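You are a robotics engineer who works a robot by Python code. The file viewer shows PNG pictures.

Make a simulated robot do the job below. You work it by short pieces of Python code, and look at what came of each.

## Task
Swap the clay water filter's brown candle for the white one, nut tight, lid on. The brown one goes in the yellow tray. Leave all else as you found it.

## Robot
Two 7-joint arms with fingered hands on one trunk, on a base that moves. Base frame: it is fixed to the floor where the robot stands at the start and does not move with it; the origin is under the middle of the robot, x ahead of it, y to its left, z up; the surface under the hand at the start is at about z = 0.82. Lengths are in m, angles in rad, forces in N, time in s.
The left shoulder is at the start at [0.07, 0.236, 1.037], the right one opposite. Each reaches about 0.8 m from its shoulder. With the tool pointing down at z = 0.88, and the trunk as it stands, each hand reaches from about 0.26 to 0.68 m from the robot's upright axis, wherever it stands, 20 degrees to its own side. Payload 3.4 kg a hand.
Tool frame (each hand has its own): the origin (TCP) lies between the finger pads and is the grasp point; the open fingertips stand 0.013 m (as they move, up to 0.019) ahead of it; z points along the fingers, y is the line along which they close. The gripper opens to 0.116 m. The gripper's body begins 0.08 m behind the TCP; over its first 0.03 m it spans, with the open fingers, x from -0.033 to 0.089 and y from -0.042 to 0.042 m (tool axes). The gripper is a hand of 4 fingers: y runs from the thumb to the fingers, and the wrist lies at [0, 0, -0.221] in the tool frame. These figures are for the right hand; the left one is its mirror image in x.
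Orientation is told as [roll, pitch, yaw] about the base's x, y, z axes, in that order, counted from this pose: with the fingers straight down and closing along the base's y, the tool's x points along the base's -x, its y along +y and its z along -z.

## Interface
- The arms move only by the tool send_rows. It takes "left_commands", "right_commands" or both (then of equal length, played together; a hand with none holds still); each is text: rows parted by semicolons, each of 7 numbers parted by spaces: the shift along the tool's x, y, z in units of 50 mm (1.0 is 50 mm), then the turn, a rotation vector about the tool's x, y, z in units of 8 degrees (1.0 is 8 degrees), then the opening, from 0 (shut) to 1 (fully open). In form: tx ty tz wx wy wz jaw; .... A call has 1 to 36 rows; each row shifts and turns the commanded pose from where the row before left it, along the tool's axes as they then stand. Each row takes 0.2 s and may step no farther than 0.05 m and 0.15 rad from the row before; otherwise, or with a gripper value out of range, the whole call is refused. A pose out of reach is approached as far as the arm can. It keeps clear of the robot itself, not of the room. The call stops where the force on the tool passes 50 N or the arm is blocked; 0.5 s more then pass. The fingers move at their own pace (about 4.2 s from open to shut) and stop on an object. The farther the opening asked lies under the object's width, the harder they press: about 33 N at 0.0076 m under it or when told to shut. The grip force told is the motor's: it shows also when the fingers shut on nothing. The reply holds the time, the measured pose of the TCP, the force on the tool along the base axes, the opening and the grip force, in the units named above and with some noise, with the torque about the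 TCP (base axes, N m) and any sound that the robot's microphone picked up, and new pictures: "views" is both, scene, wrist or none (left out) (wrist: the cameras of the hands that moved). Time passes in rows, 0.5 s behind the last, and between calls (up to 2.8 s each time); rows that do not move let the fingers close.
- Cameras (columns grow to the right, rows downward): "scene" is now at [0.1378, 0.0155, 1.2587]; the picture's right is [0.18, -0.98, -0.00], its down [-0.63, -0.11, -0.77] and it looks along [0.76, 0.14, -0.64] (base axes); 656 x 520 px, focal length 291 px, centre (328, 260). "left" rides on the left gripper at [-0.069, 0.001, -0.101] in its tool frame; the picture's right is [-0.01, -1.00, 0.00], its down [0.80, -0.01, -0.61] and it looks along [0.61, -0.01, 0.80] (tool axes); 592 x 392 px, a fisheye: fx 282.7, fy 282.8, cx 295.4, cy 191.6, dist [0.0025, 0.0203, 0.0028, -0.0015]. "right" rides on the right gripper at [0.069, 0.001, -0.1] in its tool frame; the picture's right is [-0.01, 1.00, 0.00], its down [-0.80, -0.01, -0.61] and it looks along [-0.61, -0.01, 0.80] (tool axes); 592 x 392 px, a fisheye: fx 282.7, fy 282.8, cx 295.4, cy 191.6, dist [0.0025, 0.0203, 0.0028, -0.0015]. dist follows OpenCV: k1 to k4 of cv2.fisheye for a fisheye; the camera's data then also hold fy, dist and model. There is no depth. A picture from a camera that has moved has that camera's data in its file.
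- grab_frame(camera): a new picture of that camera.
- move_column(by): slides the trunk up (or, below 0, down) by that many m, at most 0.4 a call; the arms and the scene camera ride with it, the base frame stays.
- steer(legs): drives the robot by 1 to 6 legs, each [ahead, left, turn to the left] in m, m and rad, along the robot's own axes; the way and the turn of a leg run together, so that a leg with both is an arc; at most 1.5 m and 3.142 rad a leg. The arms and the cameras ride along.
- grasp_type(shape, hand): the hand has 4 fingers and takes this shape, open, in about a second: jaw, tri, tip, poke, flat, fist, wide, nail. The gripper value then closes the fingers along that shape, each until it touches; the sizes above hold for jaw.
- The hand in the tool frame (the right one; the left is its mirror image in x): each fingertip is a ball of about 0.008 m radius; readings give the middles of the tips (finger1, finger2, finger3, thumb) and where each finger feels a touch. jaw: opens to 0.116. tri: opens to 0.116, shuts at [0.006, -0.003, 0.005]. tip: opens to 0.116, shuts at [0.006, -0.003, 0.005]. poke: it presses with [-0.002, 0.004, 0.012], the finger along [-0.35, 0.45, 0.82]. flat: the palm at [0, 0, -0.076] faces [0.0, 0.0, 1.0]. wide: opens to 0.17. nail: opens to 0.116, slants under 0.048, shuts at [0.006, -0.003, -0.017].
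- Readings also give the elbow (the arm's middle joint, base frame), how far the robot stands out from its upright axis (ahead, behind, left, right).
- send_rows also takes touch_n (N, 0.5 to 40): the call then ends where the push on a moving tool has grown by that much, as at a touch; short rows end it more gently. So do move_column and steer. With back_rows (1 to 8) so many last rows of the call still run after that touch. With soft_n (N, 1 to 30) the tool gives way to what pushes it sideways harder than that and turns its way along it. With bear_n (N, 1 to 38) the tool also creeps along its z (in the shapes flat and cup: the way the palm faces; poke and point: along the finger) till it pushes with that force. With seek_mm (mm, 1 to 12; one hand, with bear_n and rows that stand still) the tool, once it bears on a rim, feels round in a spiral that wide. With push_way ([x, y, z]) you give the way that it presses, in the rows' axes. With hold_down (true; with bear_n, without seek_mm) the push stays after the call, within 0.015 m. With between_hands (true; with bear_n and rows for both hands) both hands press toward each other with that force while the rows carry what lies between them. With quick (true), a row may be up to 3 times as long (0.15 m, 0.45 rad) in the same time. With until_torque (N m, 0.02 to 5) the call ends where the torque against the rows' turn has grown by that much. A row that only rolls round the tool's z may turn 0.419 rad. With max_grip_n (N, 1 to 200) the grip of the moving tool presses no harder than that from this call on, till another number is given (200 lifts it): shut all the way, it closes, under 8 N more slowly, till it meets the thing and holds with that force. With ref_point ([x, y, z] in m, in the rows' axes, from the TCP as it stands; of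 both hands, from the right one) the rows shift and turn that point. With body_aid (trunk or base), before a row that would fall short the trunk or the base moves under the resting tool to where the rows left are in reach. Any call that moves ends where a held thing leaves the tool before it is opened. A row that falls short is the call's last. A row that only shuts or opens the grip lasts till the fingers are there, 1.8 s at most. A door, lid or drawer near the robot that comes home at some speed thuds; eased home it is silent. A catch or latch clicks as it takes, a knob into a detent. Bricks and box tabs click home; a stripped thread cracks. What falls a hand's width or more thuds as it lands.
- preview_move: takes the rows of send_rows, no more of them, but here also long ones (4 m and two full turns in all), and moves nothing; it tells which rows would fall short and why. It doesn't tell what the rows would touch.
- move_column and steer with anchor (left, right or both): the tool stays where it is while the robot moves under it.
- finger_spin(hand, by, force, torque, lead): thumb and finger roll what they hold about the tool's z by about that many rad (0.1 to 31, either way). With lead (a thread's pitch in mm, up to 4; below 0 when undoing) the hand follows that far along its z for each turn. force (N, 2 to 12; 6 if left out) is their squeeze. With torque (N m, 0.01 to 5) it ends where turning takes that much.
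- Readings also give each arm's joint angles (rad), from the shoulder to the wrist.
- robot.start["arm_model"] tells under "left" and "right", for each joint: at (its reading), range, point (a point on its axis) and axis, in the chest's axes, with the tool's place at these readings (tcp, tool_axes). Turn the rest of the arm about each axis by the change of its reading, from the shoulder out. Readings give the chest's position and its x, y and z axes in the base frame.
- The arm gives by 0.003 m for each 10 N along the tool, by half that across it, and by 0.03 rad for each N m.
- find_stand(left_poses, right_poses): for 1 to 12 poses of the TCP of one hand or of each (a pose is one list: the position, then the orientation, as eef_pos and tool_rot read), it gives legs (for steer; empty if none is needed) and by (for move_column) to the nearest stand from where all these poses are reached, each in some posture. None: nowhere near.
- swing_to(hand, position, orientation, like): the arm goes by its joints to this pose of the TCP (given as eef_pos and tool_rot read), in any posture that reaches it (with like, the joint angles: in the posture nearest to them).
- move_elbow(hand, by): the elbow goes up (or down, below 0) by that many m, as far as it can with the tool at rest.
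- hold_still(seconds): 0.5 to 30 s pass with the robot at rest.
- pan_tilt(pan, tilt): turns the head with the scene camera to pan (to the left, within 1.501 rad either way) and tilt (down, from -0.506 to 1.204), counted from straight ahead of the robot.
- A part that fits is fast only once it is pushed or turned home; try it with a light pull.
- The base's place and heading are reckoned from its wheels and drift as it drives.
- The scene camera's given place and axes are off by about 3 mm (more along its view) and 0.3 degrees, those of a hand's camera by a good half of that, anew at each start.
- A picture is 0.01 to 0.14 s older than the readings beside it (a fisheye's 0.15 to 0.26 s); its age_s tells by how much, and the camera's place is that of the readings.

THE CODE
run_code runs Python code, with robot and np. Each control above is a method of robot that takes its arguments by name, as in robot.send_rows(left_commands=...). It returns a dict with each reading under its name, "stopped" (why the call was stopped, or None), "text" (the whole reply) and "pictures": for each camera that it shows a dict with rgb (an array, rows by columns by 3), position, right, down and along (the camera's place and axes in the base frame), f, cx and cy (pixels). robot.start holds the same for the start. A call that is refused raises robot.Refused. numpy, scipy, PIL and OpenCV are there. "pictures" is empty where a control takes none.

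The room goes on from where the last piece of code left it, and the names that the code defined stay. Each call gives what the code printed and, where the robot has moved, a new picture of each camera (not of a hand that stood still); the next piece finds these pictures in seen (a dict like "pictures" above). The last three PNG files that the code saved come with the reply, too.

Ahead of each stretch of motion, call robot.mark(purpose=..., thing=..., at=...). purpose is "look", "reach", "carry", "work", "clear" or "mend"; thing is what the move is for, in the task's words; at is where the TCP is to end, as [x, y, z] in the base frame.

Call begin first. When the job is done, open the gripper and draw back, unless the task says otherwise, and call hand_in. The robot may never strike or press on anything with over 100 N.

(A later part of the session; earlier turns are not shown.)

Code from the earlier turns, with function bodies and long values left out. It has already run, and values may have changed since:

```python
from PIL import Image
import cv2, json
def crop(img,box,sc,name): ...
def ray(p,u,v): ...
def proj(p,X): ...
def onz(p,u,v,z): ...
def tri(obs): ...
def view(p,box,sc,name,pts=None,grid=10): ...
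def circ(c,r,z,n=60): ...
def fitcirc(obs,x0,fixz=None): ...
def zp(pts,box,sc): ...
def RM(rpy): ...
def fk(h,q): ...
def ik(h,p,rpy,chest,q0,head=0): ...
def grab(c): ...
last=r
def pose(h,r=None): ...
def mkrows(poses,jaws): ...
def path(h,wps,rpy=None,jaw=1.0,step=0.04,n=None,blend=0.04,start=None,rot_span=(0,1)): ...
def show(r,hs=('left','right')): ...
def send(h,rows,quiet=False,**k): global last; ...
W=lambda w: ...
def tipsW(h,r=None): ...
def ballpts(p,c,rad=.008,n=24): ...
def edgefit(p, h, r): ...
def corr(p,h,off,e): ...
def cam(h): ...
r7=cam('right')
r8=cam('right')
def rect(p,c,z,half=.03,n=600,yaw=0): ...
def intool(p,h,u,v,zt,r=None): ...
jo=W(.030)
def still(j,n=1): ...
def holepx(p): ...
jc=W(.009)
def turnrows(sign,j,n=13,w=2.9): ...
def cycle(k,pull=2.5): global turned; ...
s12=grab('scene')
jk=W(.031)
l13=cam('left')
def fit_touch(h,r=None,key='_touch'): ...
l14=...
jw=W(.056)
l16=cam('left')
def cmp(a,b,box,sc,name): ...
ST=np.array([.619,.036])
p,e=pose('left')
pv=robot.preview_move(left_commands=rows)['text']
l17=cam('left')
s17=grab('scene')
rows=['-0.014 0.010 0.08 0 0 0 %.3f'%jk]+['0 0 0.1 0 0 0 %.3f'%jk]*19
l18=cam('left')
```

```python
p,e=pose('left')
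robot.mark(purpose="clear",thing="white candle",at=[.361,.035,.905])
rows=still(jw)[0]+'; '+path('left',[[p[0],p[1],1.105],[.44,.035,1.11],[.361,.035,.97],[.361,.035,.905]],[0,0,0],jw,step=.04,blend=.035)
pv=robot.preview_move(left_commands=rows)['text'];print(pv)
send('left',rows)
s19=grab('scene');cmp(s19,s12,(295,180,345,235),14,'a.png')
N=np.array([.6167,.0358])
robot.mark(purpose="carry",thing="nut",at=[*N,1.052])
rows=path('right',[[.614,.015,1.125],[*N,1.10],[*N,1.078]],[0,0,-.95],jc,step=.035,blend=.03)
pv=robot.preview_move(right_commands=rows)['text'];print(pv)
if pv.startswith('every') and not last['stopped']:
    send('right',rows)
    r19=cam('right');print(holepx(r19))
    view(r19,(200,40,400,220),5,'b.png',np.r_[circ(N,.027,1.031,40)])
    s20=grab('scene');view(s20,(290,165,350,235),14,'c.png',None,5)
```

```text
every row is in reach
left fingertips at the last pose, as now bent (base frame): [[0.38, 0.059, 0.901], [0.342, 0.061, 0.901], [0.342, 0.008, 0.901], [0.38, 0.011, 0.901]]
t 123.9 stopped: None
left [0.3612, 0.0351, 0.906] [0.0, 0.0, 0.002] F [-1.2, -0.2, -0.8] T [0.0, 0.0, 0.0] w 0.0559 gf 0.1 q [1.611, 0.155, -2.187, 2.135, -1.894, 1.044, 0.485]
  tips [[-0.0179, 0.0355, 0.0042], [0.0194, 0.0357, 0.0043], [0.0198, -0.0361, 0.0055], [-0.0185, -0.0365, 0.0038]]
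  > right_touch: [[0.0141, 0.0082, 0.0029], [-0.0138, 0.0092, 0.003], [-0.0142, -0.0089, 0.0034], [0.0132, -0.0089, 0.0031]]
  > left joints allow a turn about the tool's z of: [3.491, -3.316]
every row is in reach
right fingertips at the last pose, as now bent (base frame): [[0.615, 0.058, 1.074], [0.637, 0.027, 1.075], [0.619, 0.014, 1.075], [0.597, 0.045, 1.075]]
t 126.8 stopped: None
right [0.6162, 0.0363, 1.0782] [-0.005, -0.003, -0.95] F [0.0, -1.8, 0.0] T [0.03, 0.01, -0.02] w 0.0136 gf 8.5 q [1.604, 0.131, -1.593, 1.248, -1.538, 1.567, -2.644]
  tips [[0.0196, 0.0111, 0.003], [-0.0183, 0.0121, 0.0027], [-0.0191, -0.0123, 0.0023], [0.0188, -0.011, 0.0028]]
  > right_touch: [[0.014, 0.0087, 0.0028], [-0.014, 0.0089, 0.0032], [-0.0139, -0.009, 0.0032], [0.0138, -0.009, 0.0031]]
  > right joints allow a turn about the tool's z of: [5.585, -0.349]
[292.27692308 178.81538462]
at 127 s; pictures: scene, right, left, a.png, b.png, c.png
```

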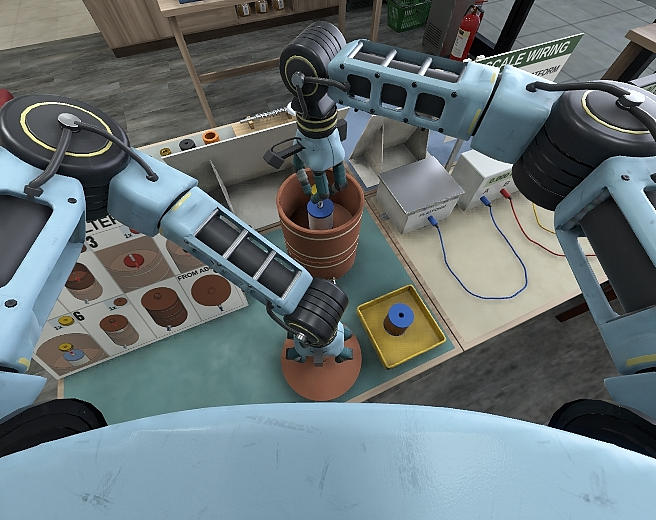

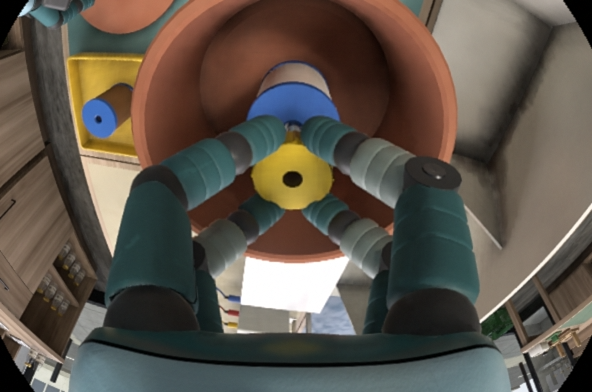

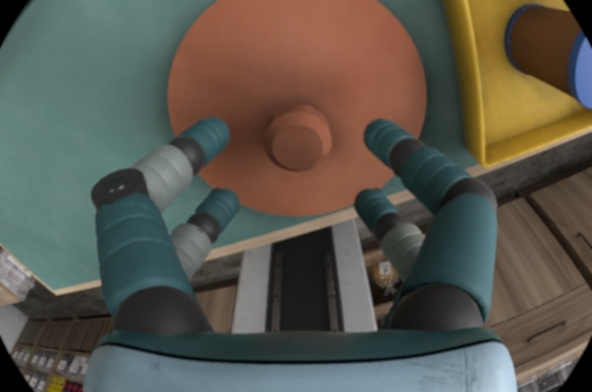

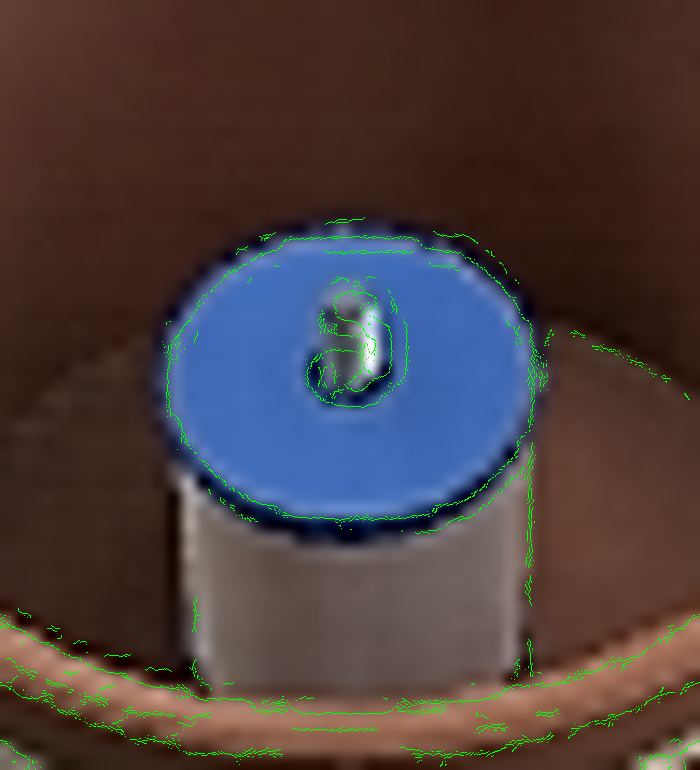

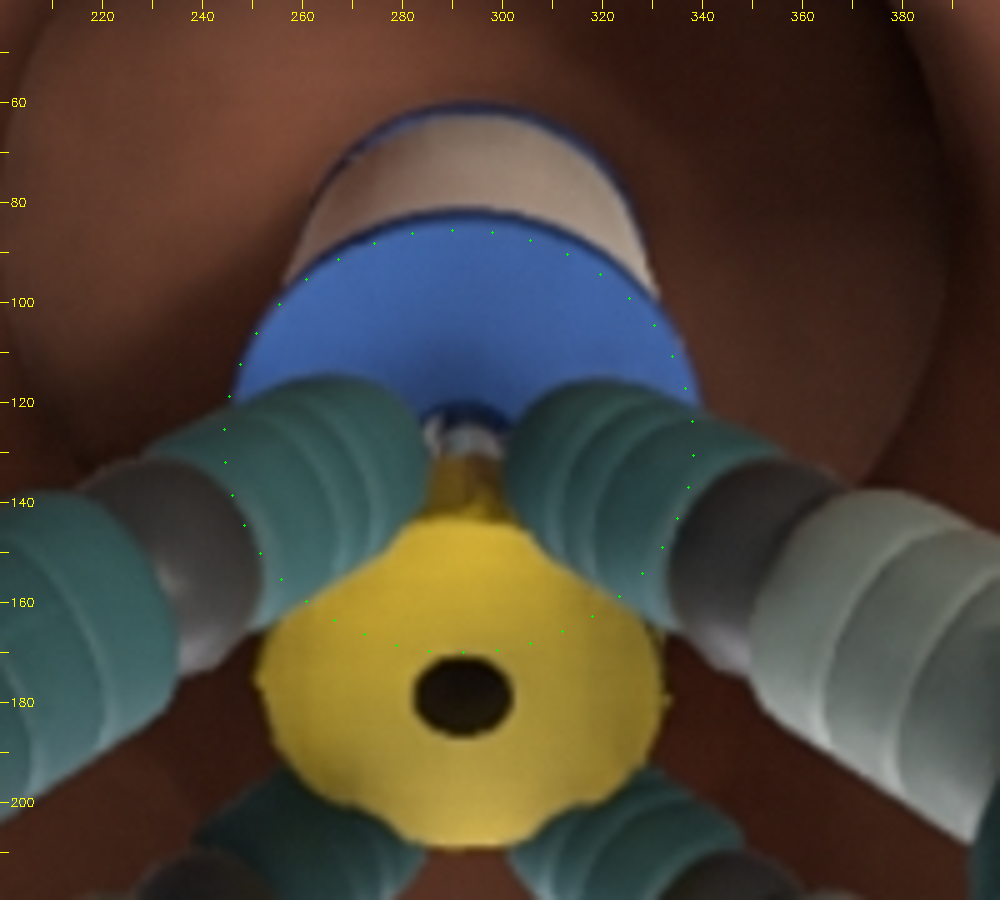

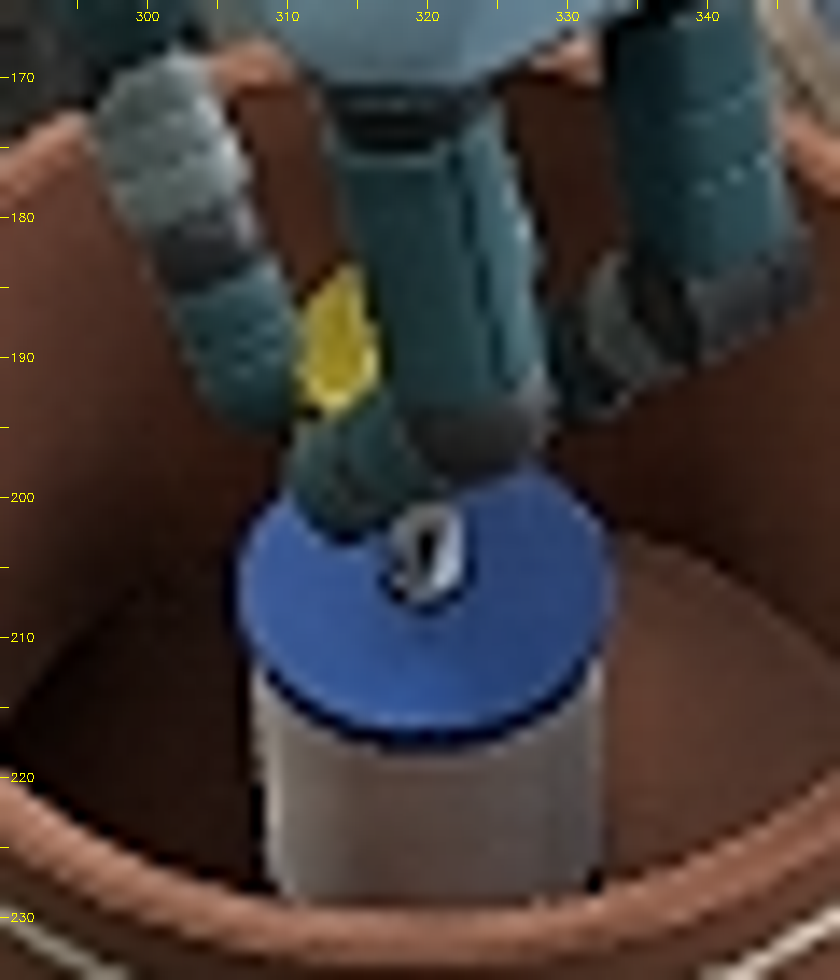

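```python
p,e=pose('right');d=RM(e).T@np.array([.0005,-.0003,-.004])/.05
rows=['%.4f %.4f %.4f 0 0 0 %.3f'%(*d,jc)]+['0 0 0.06 0 0 0 %.3f'%jc]*5+['0 0 0.04 0 0 0 %.3f'%jc]*7
send('right','; '.join(rows),touch_n=3)
r21=cam('right');print(holepx(r21))
def bright(p,g=.6):
    q=dict(p);q['rgb']=(255*(p['rgb']/255.)**g).astype(np.uint8);return q
view(bright(r21),(230,60,360,240),5,'b.png')
```

```text
t 129.7 stopped: stopped in row 12 (right hand): the force on the tool changed by as much as was asked; the commanded pose now lies on the row's line, as far along as the tool got
right [0.617, 0.0356, 1.0512] [-0.005, -0.001, -0.95] F [0.1, -0.8, -0.8] T [0.01, 0.03, 0.02] w 0.013 gf 11.3 q [1.562, 0.129, -1.621, 1.243, -1.566, 1.522, -2.648]
  tips [[0.0185, 0.0099, 0.0026], [-0.0188, 0.0108, 0.003], [-0.0191, -0.0123, 0.0023], [0.0188, -0.0102, 0.003]]
  > right_touch: [[0.0138, 0.0073, 0.0032], [-0.0141, 0.009, 0.0026], [-0.0142, -0.0091, 0.0029], [0.0134, -0.0079, 0.0026]]
  > right joints allow a turn about the tool's z of: [5.585, -0.349]
  > stopped in row 12 (right hand): the force on the tool changed by as much as was asked; the commanded pose now lies on the row's line, as far along as the tool got
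[291.73895582 179.00803213]
at 130 s; pictures: scene, right, b.png
```

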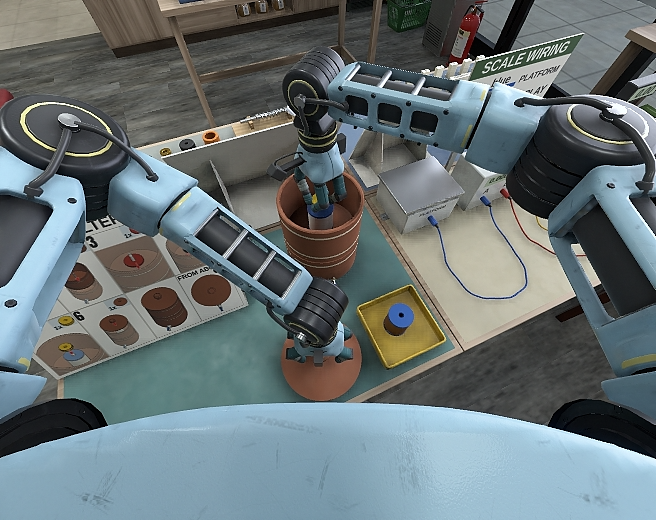

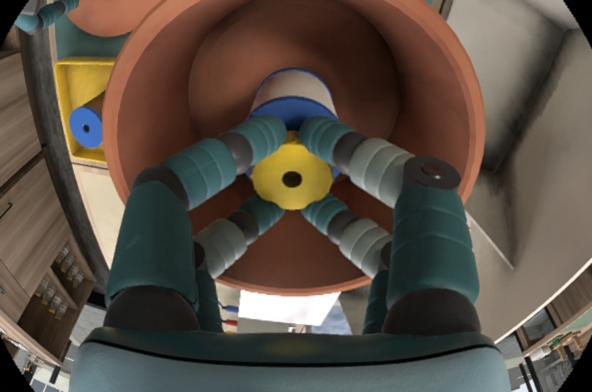

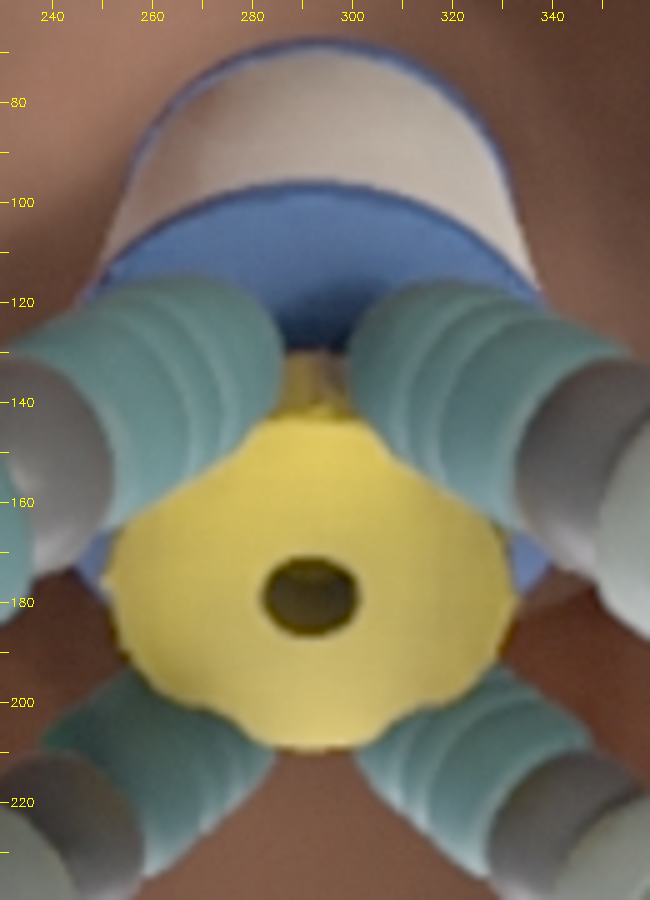

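```python
robot.mark(purpose="work",thing="nut",at=[.617,.036,1.046])
send('right','; '.join(turnrows(1,jc,n=17,w=2.2)),until_torque=0.2,bear_n=2.5)
on=5.5
r22=cam('right');print(holepx(r22))
view(bright(r22),(230,60,360,240),5,'b.png')
```

```text
t 134.0 stopped: None
right [0.617, 0.0362, 1.05] [-0.005, 0.001, -0.168] F [-0.2, -0.7, 1.9] T [0.01, -0.01, 0.05] w 0.0134 gf 12.1 q [1.55, 0.127, -1.607, 1.239, -1.58, 1.531, 2.852]
  tips [[0.0185, 0.0099, 0.0026], [-0.0188, 0.0108, 0.003], [-0.0195, -0.0109, 0.0037], [0.0188, -0.0102, 0.003]]
  > right_touch: [[0.0141, 0.008, 0.0031], [-0.0144, 0.0088, 0.002], [-0.0142, -0.0089, 0.003], [0.0152, -0.0077, 0.0035]]
  > right joints allow a turn about the tool's z of: [0.175, -5.76]
[291.90438247 179.33466135]
at 134 s; pictures: scene, right, b.png
```

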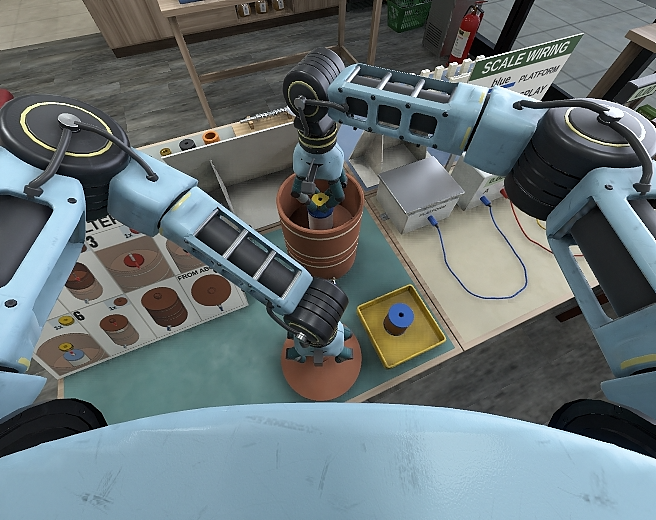

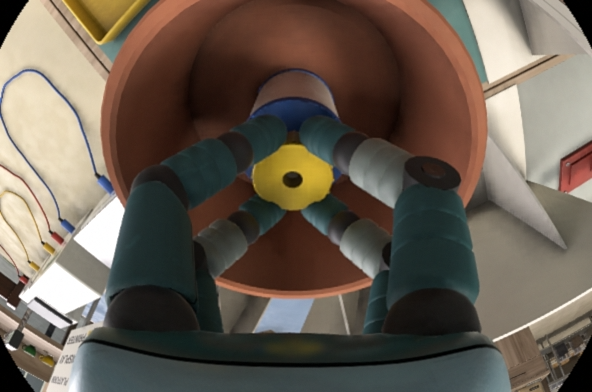

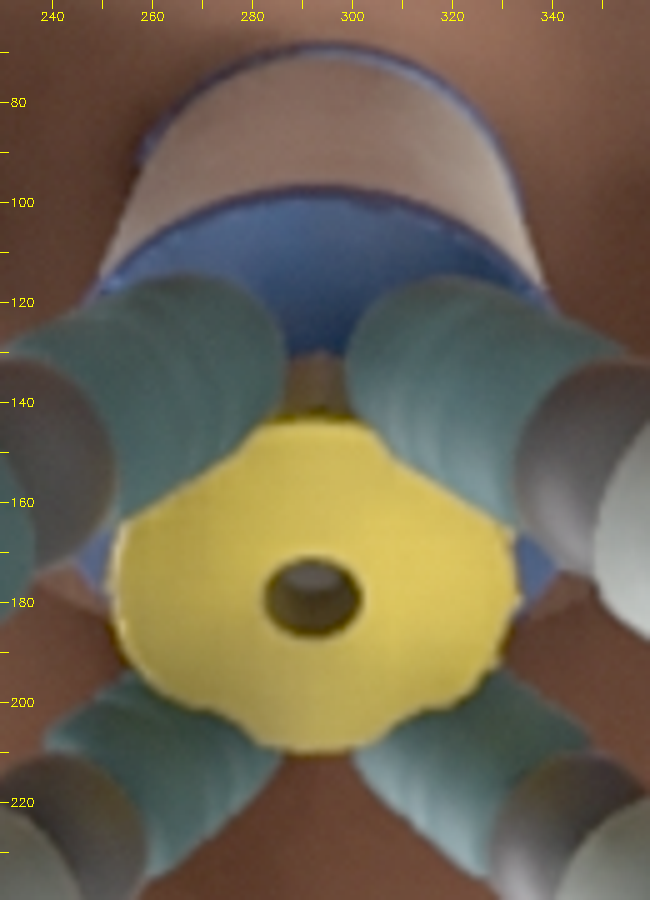

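```python
def cyc_on(k,tq=.2,grip=12,j=None):
    global on
    j=jc if j is None else j
    send('right','; '.join(still(jo)+turnrows(-1,jo)+still(j)),max_grip_n=grip)
    print('hole',holepx(cam('right')))
    if last['stopped'] or len(last.get('right_touch',[]))<4: return False
    send('right','; '.join(turnrows(1,j)),until_torque=tq,bear_n=2)
    on+=5.54
    p=cam('right');view(p,(230,110,360,240),7,'c%d.png'%k)
    return not last['stopped']
for k in range(2):
    if not cyc_on(k): break
print(on)
```

```text
t 140.2 stopped: None
right [0.6183, 0.0365, 1.0481] [0.003, -0.002, -0.903] F [1.4, 1.7, -0.3] T [0.03, -0.02, 0.04] w 0.012 gf 12.0 q [1.548, 0.133, -1.613, 1.251, -1.583, 1.52, -2.69]
  tips [[0.0195, 0.0097, 0.0034], [-0.0183, 0.0101, 0.0046], [-0.0188, -0.0134, 0.0029], [0.0189, -0.0117, 0.004]]
  > right_touch: [[0.0138, 0.0079, 0.0037], [-0.0135, 0.0082, 0.0034], [-0.0135, -0.0114, 0.0043], [0.015, -0.0086, 0.0037]]
  > right joints allow a turn about the tool's z of: [5.585, -0.175]
hole [289.72373541 182.77042802]
t 143.8 stopped: None
right [0.6183, 0.0372, 1.0462] [-0.001, -0.001, -0.167] F [0.8, 1.9, 1.0] T [0.01, 0.01, 0.02] w 0.012 gf 11.7 q [1.518, 0.131, -1.576, 1.244, -1.618, 1.543, 2.852]
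  tips [[0.0195, 0.0097, 0.0034], [-0.0192, 0.01, 0.0041], [-0.0193, -0.0136, 0.0036], [0.0189, -0.0121, 0.0029]]
  > right_touch: [[0.0133, 0.0083, 0.0036], [-0.014, 0.0075, 0.0035], [-0.0146, -0.0106, 0.0041], [0.0151, -0.0094, 0.0033]]
  > right joints allow a turn about the tool's z of: [0.175, -5.76]
t 149.2 stopped: None
right [0.6171, 0.036, 1.0453] [0.001, -0.001, -0.912] F [0.7, 0.6, -0.8] T [-0.02, -0.01, -0.05] w 0.0135 gf 8.5 q [1.539, 0.136, -1.609, 1.253, -1.592, 1.518, -2.681]
  tips [[0.0184, 0.0112, 0.0041], [-0.0192, 0.0129, 0.0041], [-0.0193, -0.0136, 0.0036], [0.0189, -0.0121, 0.0029]]
  > right_touch: [[0.0139, 0.0077, 0.0047], [-0.014, 0.009, 0.0047], [-0.0142, -0.0102, 0.0047], [0.0143, -0.0088, 0.0027]]
  > right joints allow a turn about the tool's z of: [5.585, -0.175]
hole [291.49450549 185.43589744]
t 152.8 stopped: None
right [0.6178, 0.0368, 1.0428] [0.001, -0.006, -0.168] F [2.9, 0.5, 3.6] T [0.04, -0.13, 0.15] w 0.0139 gf 12.0 q [1.497, 0.138, -1.555, 1.257, -1.649, 1.55, 2.857]
  tips [[0.0193, 0.0095, 0.0026], [-0.0189, 0.0112, 0.0029], [-0.019, -0.0121, 0.0028], [0.0205, -0.0099, 0.002]]
  > right_touch: [[0.0155, 0.0071, 0.0043], [-0.0156, 0.0105, 0.0063], [-0.0151, -0.01, 0.0051], [0.0146, -0.0085, 0.0013]]
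  > right joints allow a turn about the tool's z of: [0.175, -5.76]
16.58
at 153 s; pictures: scene, right, c0.png, c1.png
```

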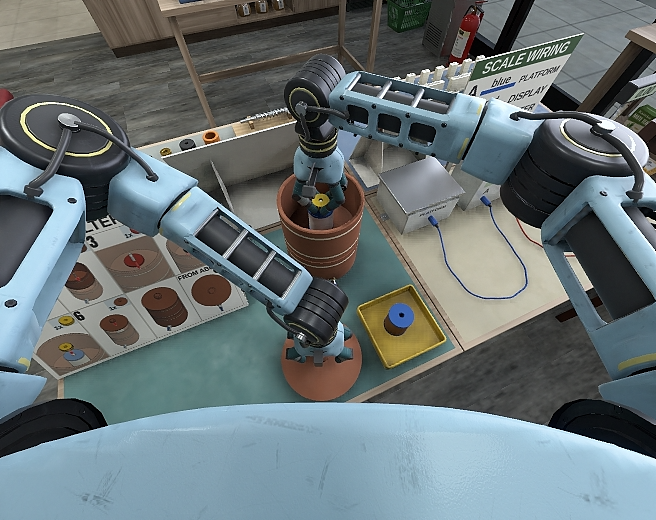

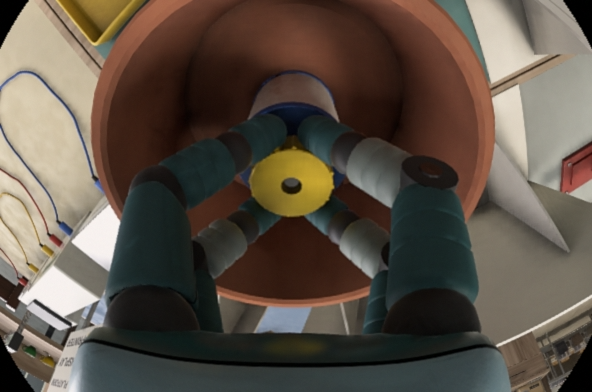

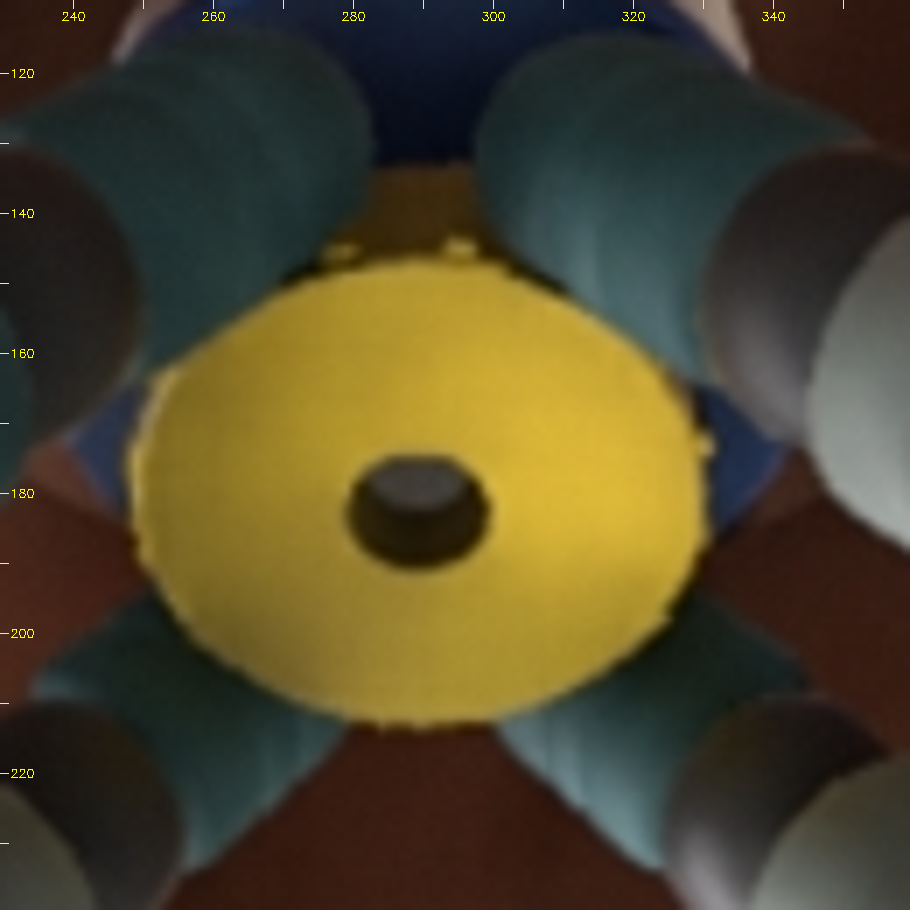

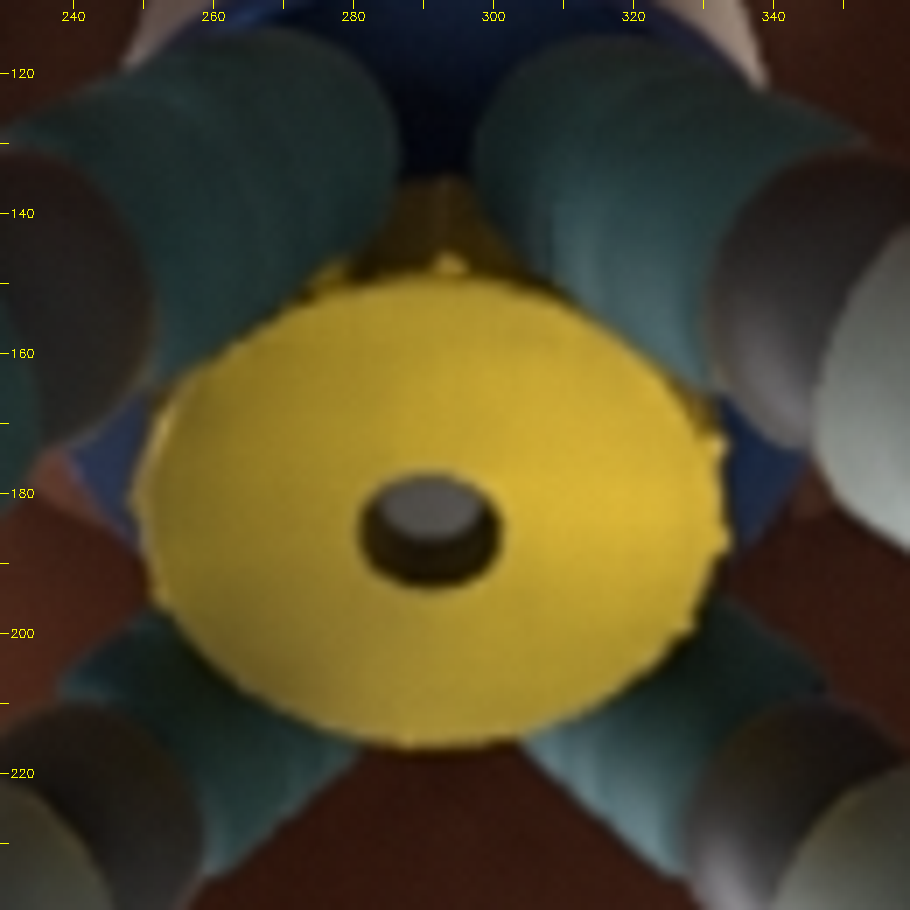

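```python
def leadrows(j,ws,pitch=.00125):
    return ['0 0 %.5f 0 0 %.3f %.3f'%(w*np.radians(8)/6.283*pitch/.05,w,j) for w in ws]
rw=turnrows(-1,jo); rw[0]='0 0 -0.07 0 0 -1.0 %.3f'%jo
send('right','; '.join(still(jo)+rw+still(jc)),max_grip_n=12)
pa=cam('right');print('hole',holepx(pa));view(pa,(230,110,360,240),7,'c0.png')
rows=turnrows(1,jc); rows[0]='0 0 0.01 0 0 1.0 %.3f'%jc; rows[-1]='0 0 0.012 0 0 1.0 %.3f'%jc
send('right','; '.join(rows),until_torque=.2)
on+=5.54
pb=cam('right');print('hole',holepx(pb));view(pb,(230,110,360,240),7,'c1.png')
```

```text
t 158.4 stopped: None
right [0.617, 0.0363, 1.0458] [-0.002, 0.0, -0.909] F [-0.1, 0.5, 0.5] T [0.0, -0.05, 0.01] w 0.0143 gf 8.3 q [1.536, 0.134, -1.604, 1.251, -1.595, 1.525, -2.686]
  tips [[0.0189, 0.0114, 0.0044], [-0.0192, 0.0115, 0.0026], [-0.0192, -0.0129, 0.0036], [0.019, -0.0107, 0.0032]]
  > right_touch: [[0.0133, 0.0084, 0.0041], [-0.0137, 0.0087, 0.0027], [-0.0144, -0.0112, 0.0037], [0.0138, -0.0073, 0.0027]]
  > right joints allow a turn about the tool's z of: [5.76, -0.175]
hole [292.63703704 183.24814815]
t 161.9 stopped: None
right [0.6173, 0.0356, 1.0441] [-0.004, 0.0, -0.167] F [1.6, -0.8, 0.0] T [-0.02, -0.02, 0.03] w 0.012 gf 12.2 q [1.492, 0.131, -1.545, 1.244, -1.653, 1.566, 2.854]
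  tips [[0.0189, 0.0114, 0.0044], [-0.0187, 0.011, 0.0033], [-0.0187, -0.0116, 0.0043], [0.019, -0.0107, 0.0032]]
  > right_touch: [[0.0139, 0.0093, 0.0035], [-0.0141, 0.0075, 0.0027], [-0.0144, -0.0087, 0.0045], [0.0139, -0.0071, 0.0024]]
  > right joints allow a turn about the tool's z of: [0.175, -5.76]
hole [292.         182.44485294]
at 162 s; pictures: scene, c0.png, c1.png
```

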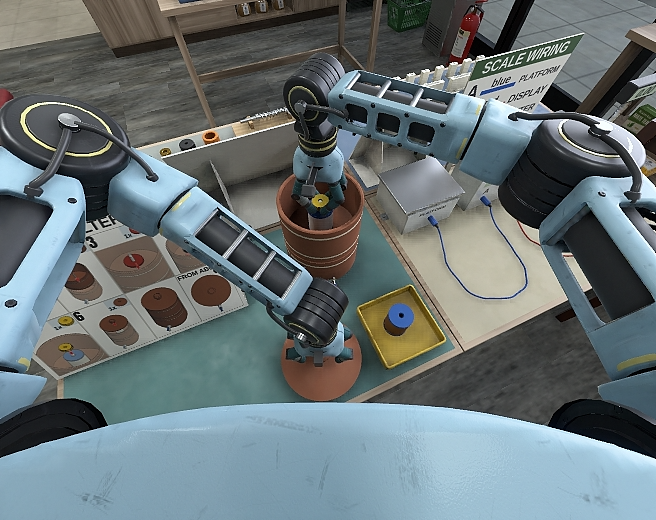

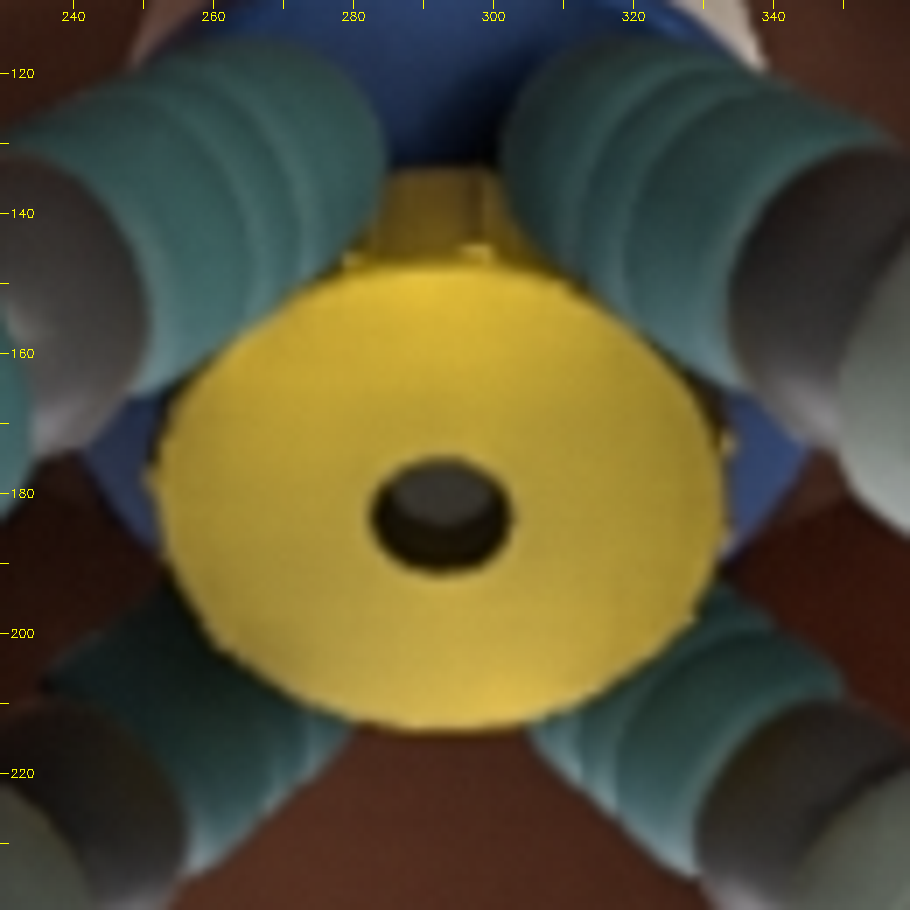

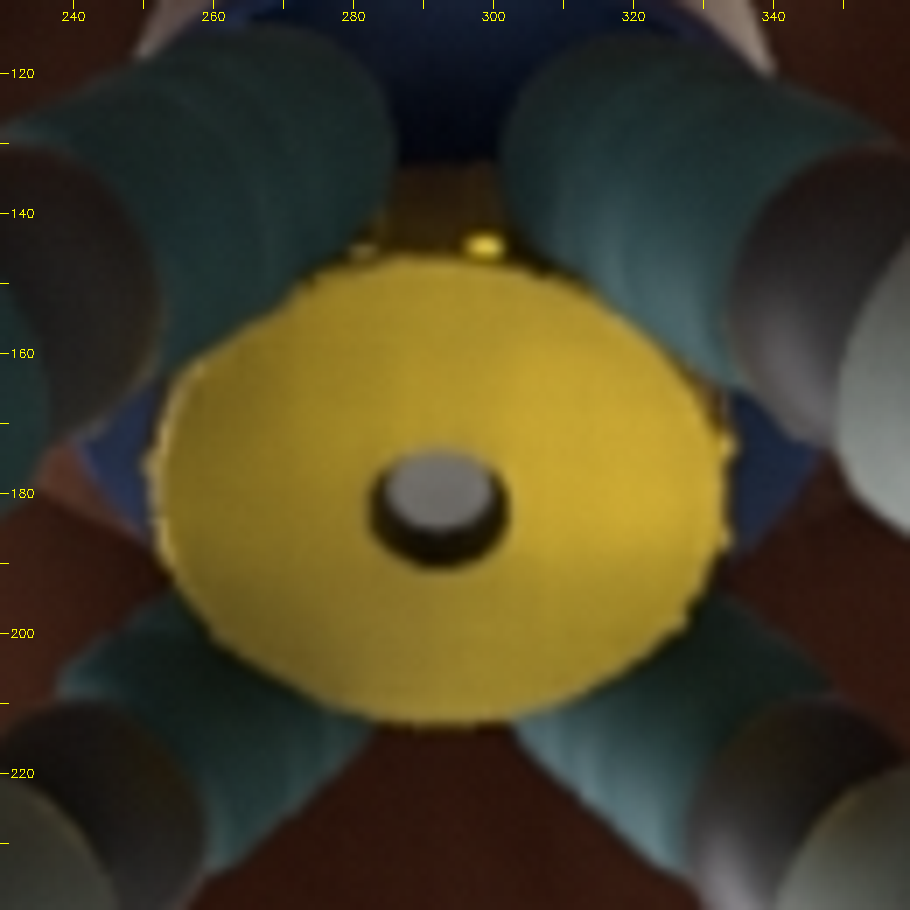

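```python
jt=W(.007)
rw=turnrows(-1,jo); rw[0]='0 0 -0.02 0 0 -1.0 %.3f'%jo
send('right','; '.join(still(jo)+rw+still(jt)),max_grip_n=18)
pa=cam('right');print('hole',holepx(pa));view(pa,(230,110,360,240),7,'c0.png')
q7=last['right_joint angles'][6]
rows=['0 0 0.01 0 0 1.0 %.3f'%jt]+['0 0 0 0 0 2.5 %.3f'%jt]*7+['0 0 0 0 0 0.9 %.3f'%jt]*23
send('right','; '.join(rows),until_torque=.3)
print('turned',last['right_joint angles'][6]-q7)
pb=cam('right');print('hole',holepx(pb));view(pb,(230,110,360,240),7,'c1.png')
```

```text
t 167.7 stopped: None
right [0.6175, 0.0356, 1.0464] [0.0, -0.004, -0.908] F [0.5, 1.4, 0.7] T [-0.03, -0.02, -0.04] w 0.0141 gf 15.0 q [1.536, 0.133, -1.602, 1.25, -1.599, 1.527, -2.684]
  tips [[0.0185, 0.0103, 0.0028], [-0.0191, 0.0135, 0.0031], [-0.0184, -0.0126, 0.0031], [0.0193, -0.0099, 0.0018]]
  > right_touch: [[0.0149, 0.0067, 0.003], [-0.0143, 0.0092, 0.0022], [-0.0154, -0.0107, 0.0024], [0.0139, -0.0074, 0.0016]]
  > right joints allow a turn about the tool's z of: [5.76, -0.175]
hole [291.57794677 181.58174905]
t 173.4 stopped: stopped in row 24 (right hand): the torque grew by the amount asked; the commanded pose is now the measured one
right [0.6157, 0.0364, 1.044] [0.002, -0.002, 0.937] F [2.0, 0.6, -0.8] T [0.04, -0.03, 0.07] w 0.0128 gf 18.0 q [1.501, 0.136, -1.557, 1.251, -1.639, 1.552, 1.751]
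  tips [[0.0191, 0.0094, 0.0037], [-0.0202, 0.01, 0.0037], [-0.0194, -0.0105, 0.0026], [0.0207, -0.0078, 0.0021]]
  > right_touch: [[0.0149, 0.0053, 0.0022], [-0.0145, 0.0078, 0.0027], [-0.0151, -0.0087, 0.0038], [0.0153, -0.0057, 0.0018]]
  > right joints allow a turn about the tool's z of: [1.222, -4.712]
  > stopped in row 24 (right hand): the torque grew by the amount asked; the commanded pose is now the measured one
turned 4.4350000000000005
hole [291.18875502 181.562249  ]
at 173 s; pictures: scene, right, c0.png, c1.png
```

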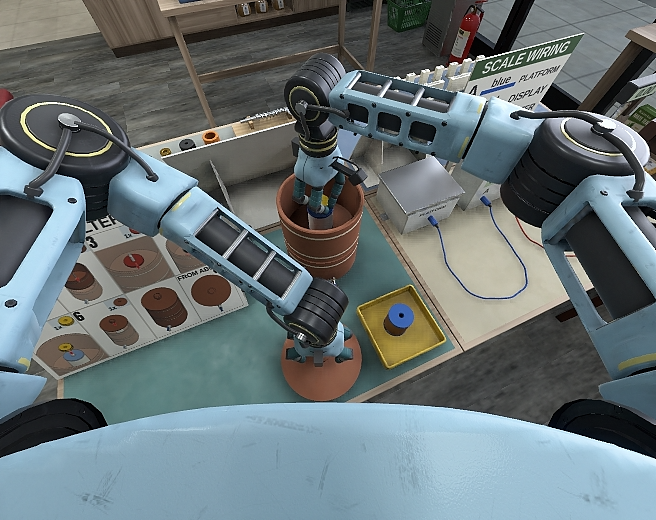

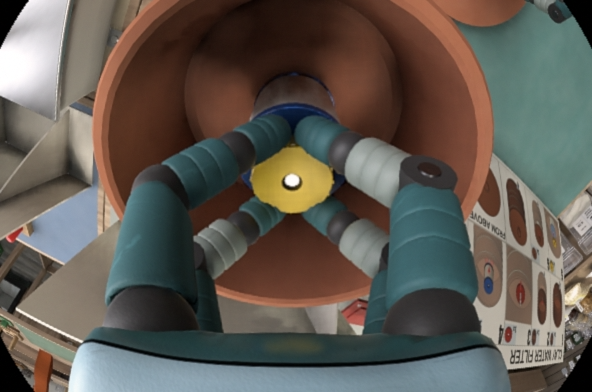

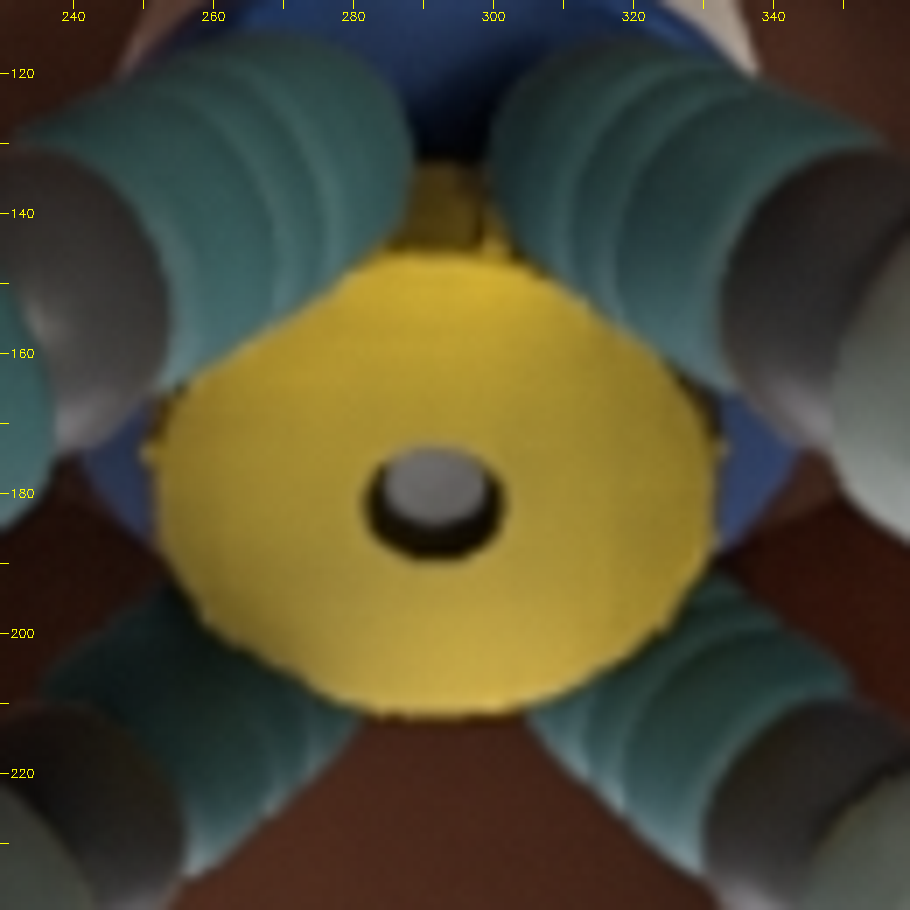

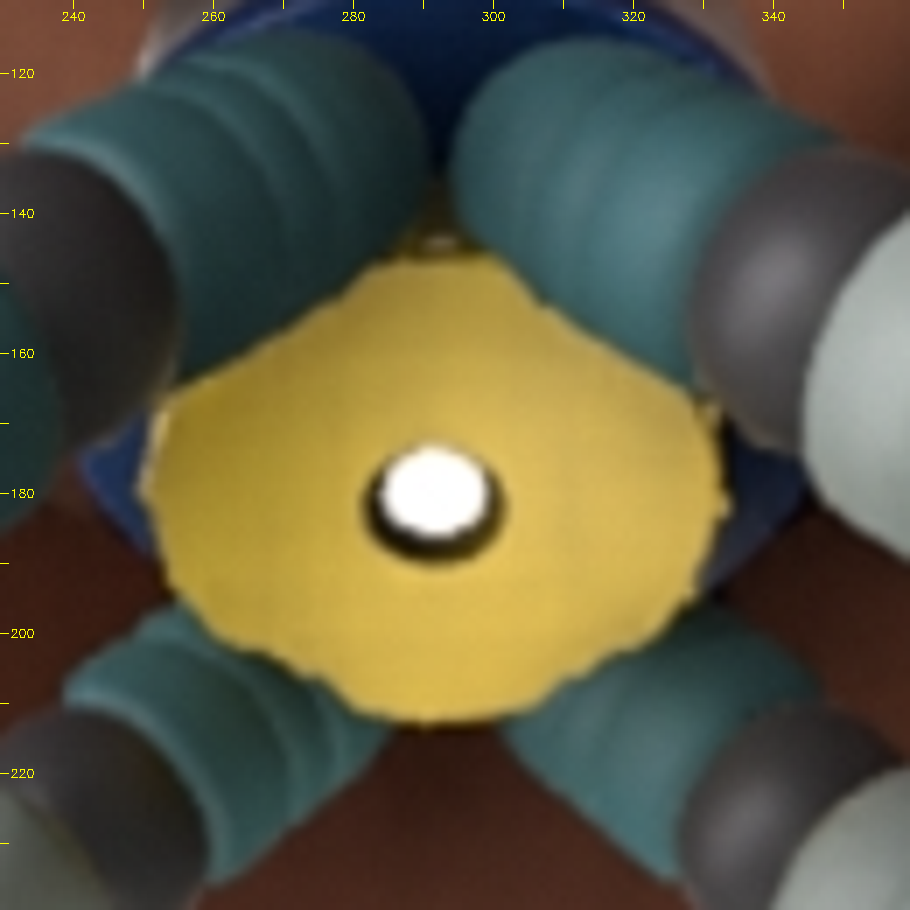

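```python
y0=pose('right')[1][2]
send('right','; '.join(['0 0 0 0 0 0.22 %.3f'%jt]*10),until_torque=.35)
print('turned',y0-pose('right')[1][2])
pc=cam('right');view(pc,(230,110,360,240),7,'c1.png')
def ribs(p):
    hp=holepx(p);c=onz(p,*hp,1.046)
    return rect(p,c,1.046,.022,500)
Image.fromarray(np.hstack([ribs(r7),ribs(pb),ribs(pc)])).save('a.png')
```

```text
t 177.8 stopped: stopped in row 10 (right hand): the torque grew by the amount asked; the commanded pose is now the measured one
right [0.6155, 0.0364, 1.044] [0.0, 0.002, 0.689] F [1.4, -0.5, 0.7] T [0.0, -0.08, 0.29] w 0.0117 gf 18.1 q [1.499, 0.134, -1.553, 1.251, -1.642, 1.555, 1.998]
  tips [[0.0191, 0.0082, 0.0035], [-0.0202, 0.01, 0.0037], [-0.0194, -0.0105, 0.0026], [0.0207, -0.0078, 0.0021]]
  > right_touch: [[0.015, 0.0057, 0.0032], [-0.014, 0.0079, 0.0031], [-0.0148, -0.0073, 0.0021], [0.0158, -0.0059, 0.0026]]
  > right joints allow a turn about the tool's z of: [1.047, -4.887]
  > stopped in row 10 (right hand): the torque grew by the amount asked; the commanded pose is now the measured one
turned 0.2480000000000001
at 178 s; pictures: scene, right, c1.png, a.png
```

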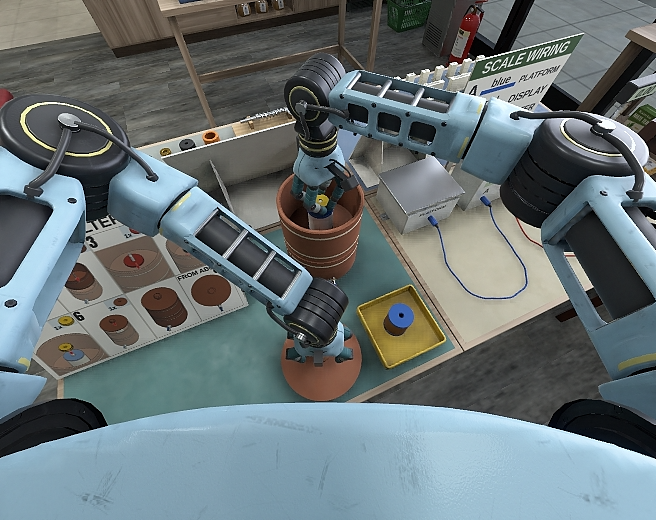

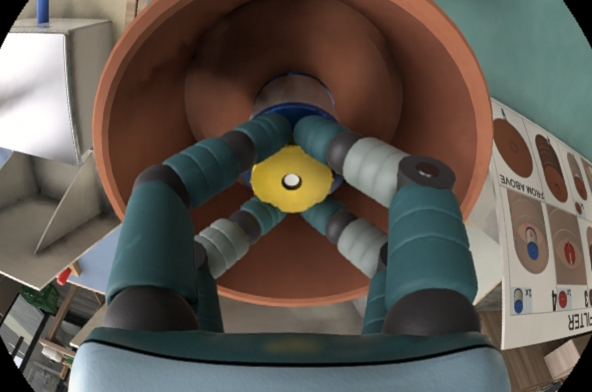

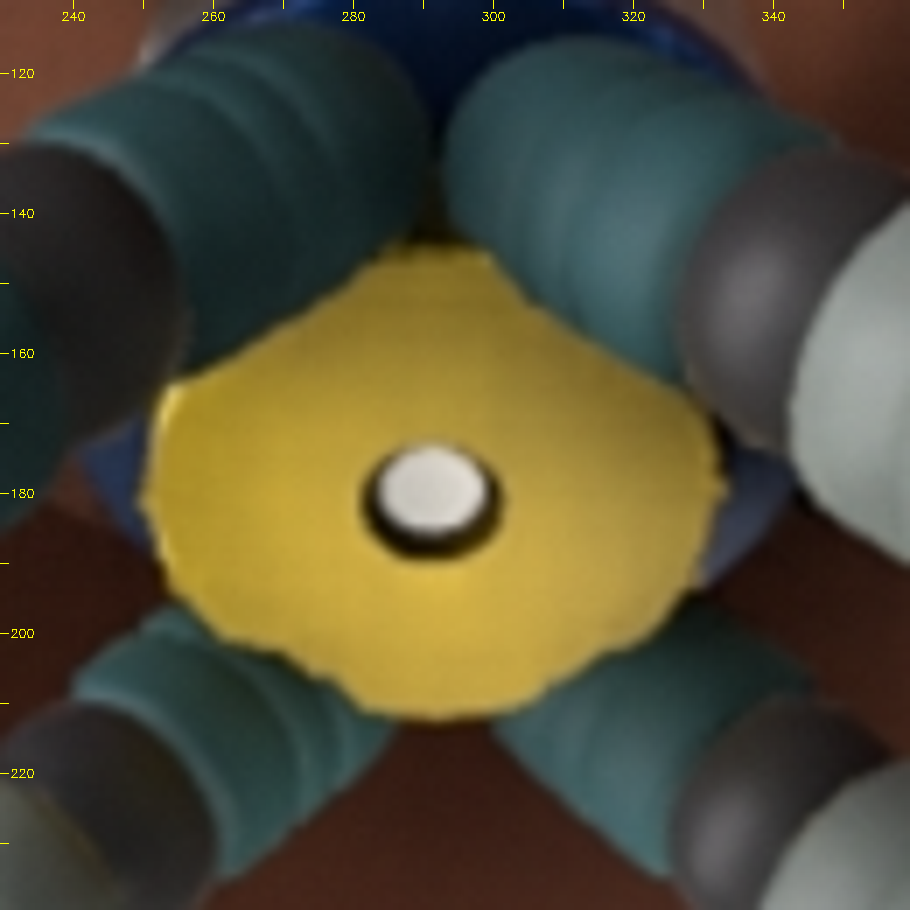

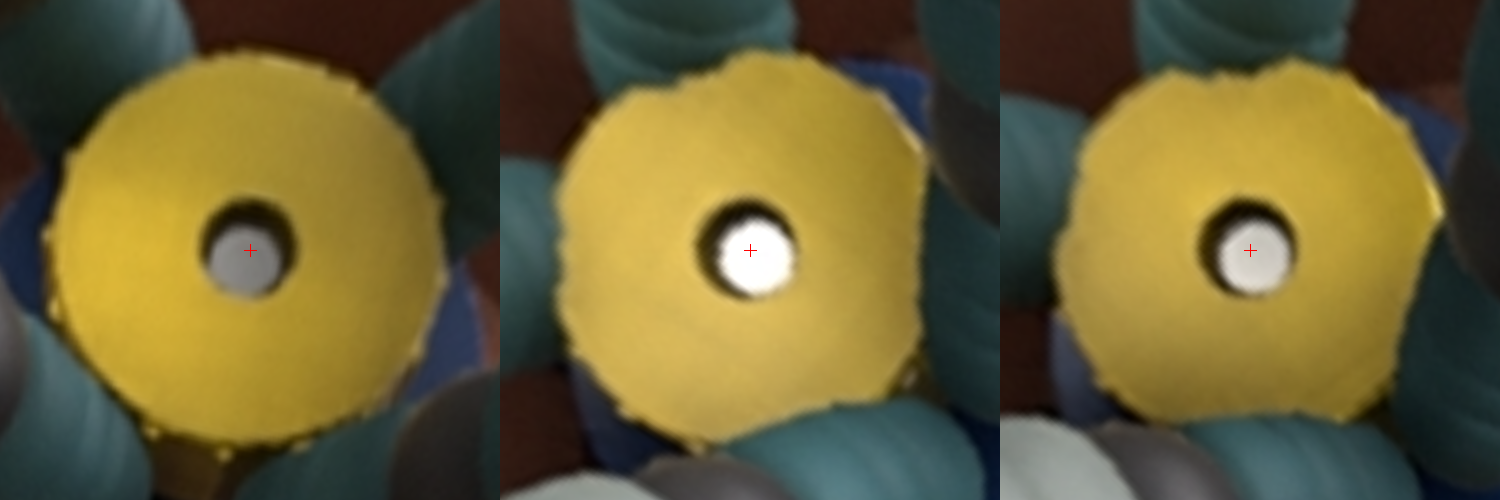

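```python
def unwrap_wall(p,c,r=.0765,z0=.965,z1=1.062,n=1440,m=160):
    t=np.linspace(0,2*np.pi,n,endpoint=False);z=np.linspace(z1,z0,m);T,Z=np.meshgrid(t,z)
    X=np.c_[c[0]+r*np.cos(T).ravel(),c[1]+r*np.sin(T).ravel(),Z.ravel()]
    uv=proj(p,X).astype(np.float32).reshape(m,n,2);return cv2.remap(bright(p)['rgb'],uv[...,0],uv[...,1],cv2.INTER_CUBIC)
def unwrap_rim(p,c,z=1.058,r0=.07,r1=.09,n=1440,m=160):
    t=np.linspace(0,2*np.pi,n,endpoint=False);T,Rr=np.meshgrid(t,np.linspace(r1,r0,m))
    X=np.c_[c[0]+(Rr*np.cos(T)).ravel(),c[1]+(Rr*np.sin(T)).ravel(),np.full(n*m,z)]
    uv=proj(p,X).astype(np.float32).reshape(m,n,2);return cv2.remap(p['rgb'],uv[...,0],uv[...,1],cv2.INTER_CUBIC)
Image.fromarray(np.vstack([unwrap_rim(p,N) for p in (r7,r8,r22,pa,pb,pc)])).save('a.png')
Image.fromarray(np.vstack([unwrap_wall(p,N) for p in (r7,r8,r22,pa,pb,pc)])).save('b.png')
s23=grab('scene');cmp(s23,s12,(270,220,370,310),9,'c.png')
```

```text
at 178 s; pictures: a.png, b.png, c.png
```

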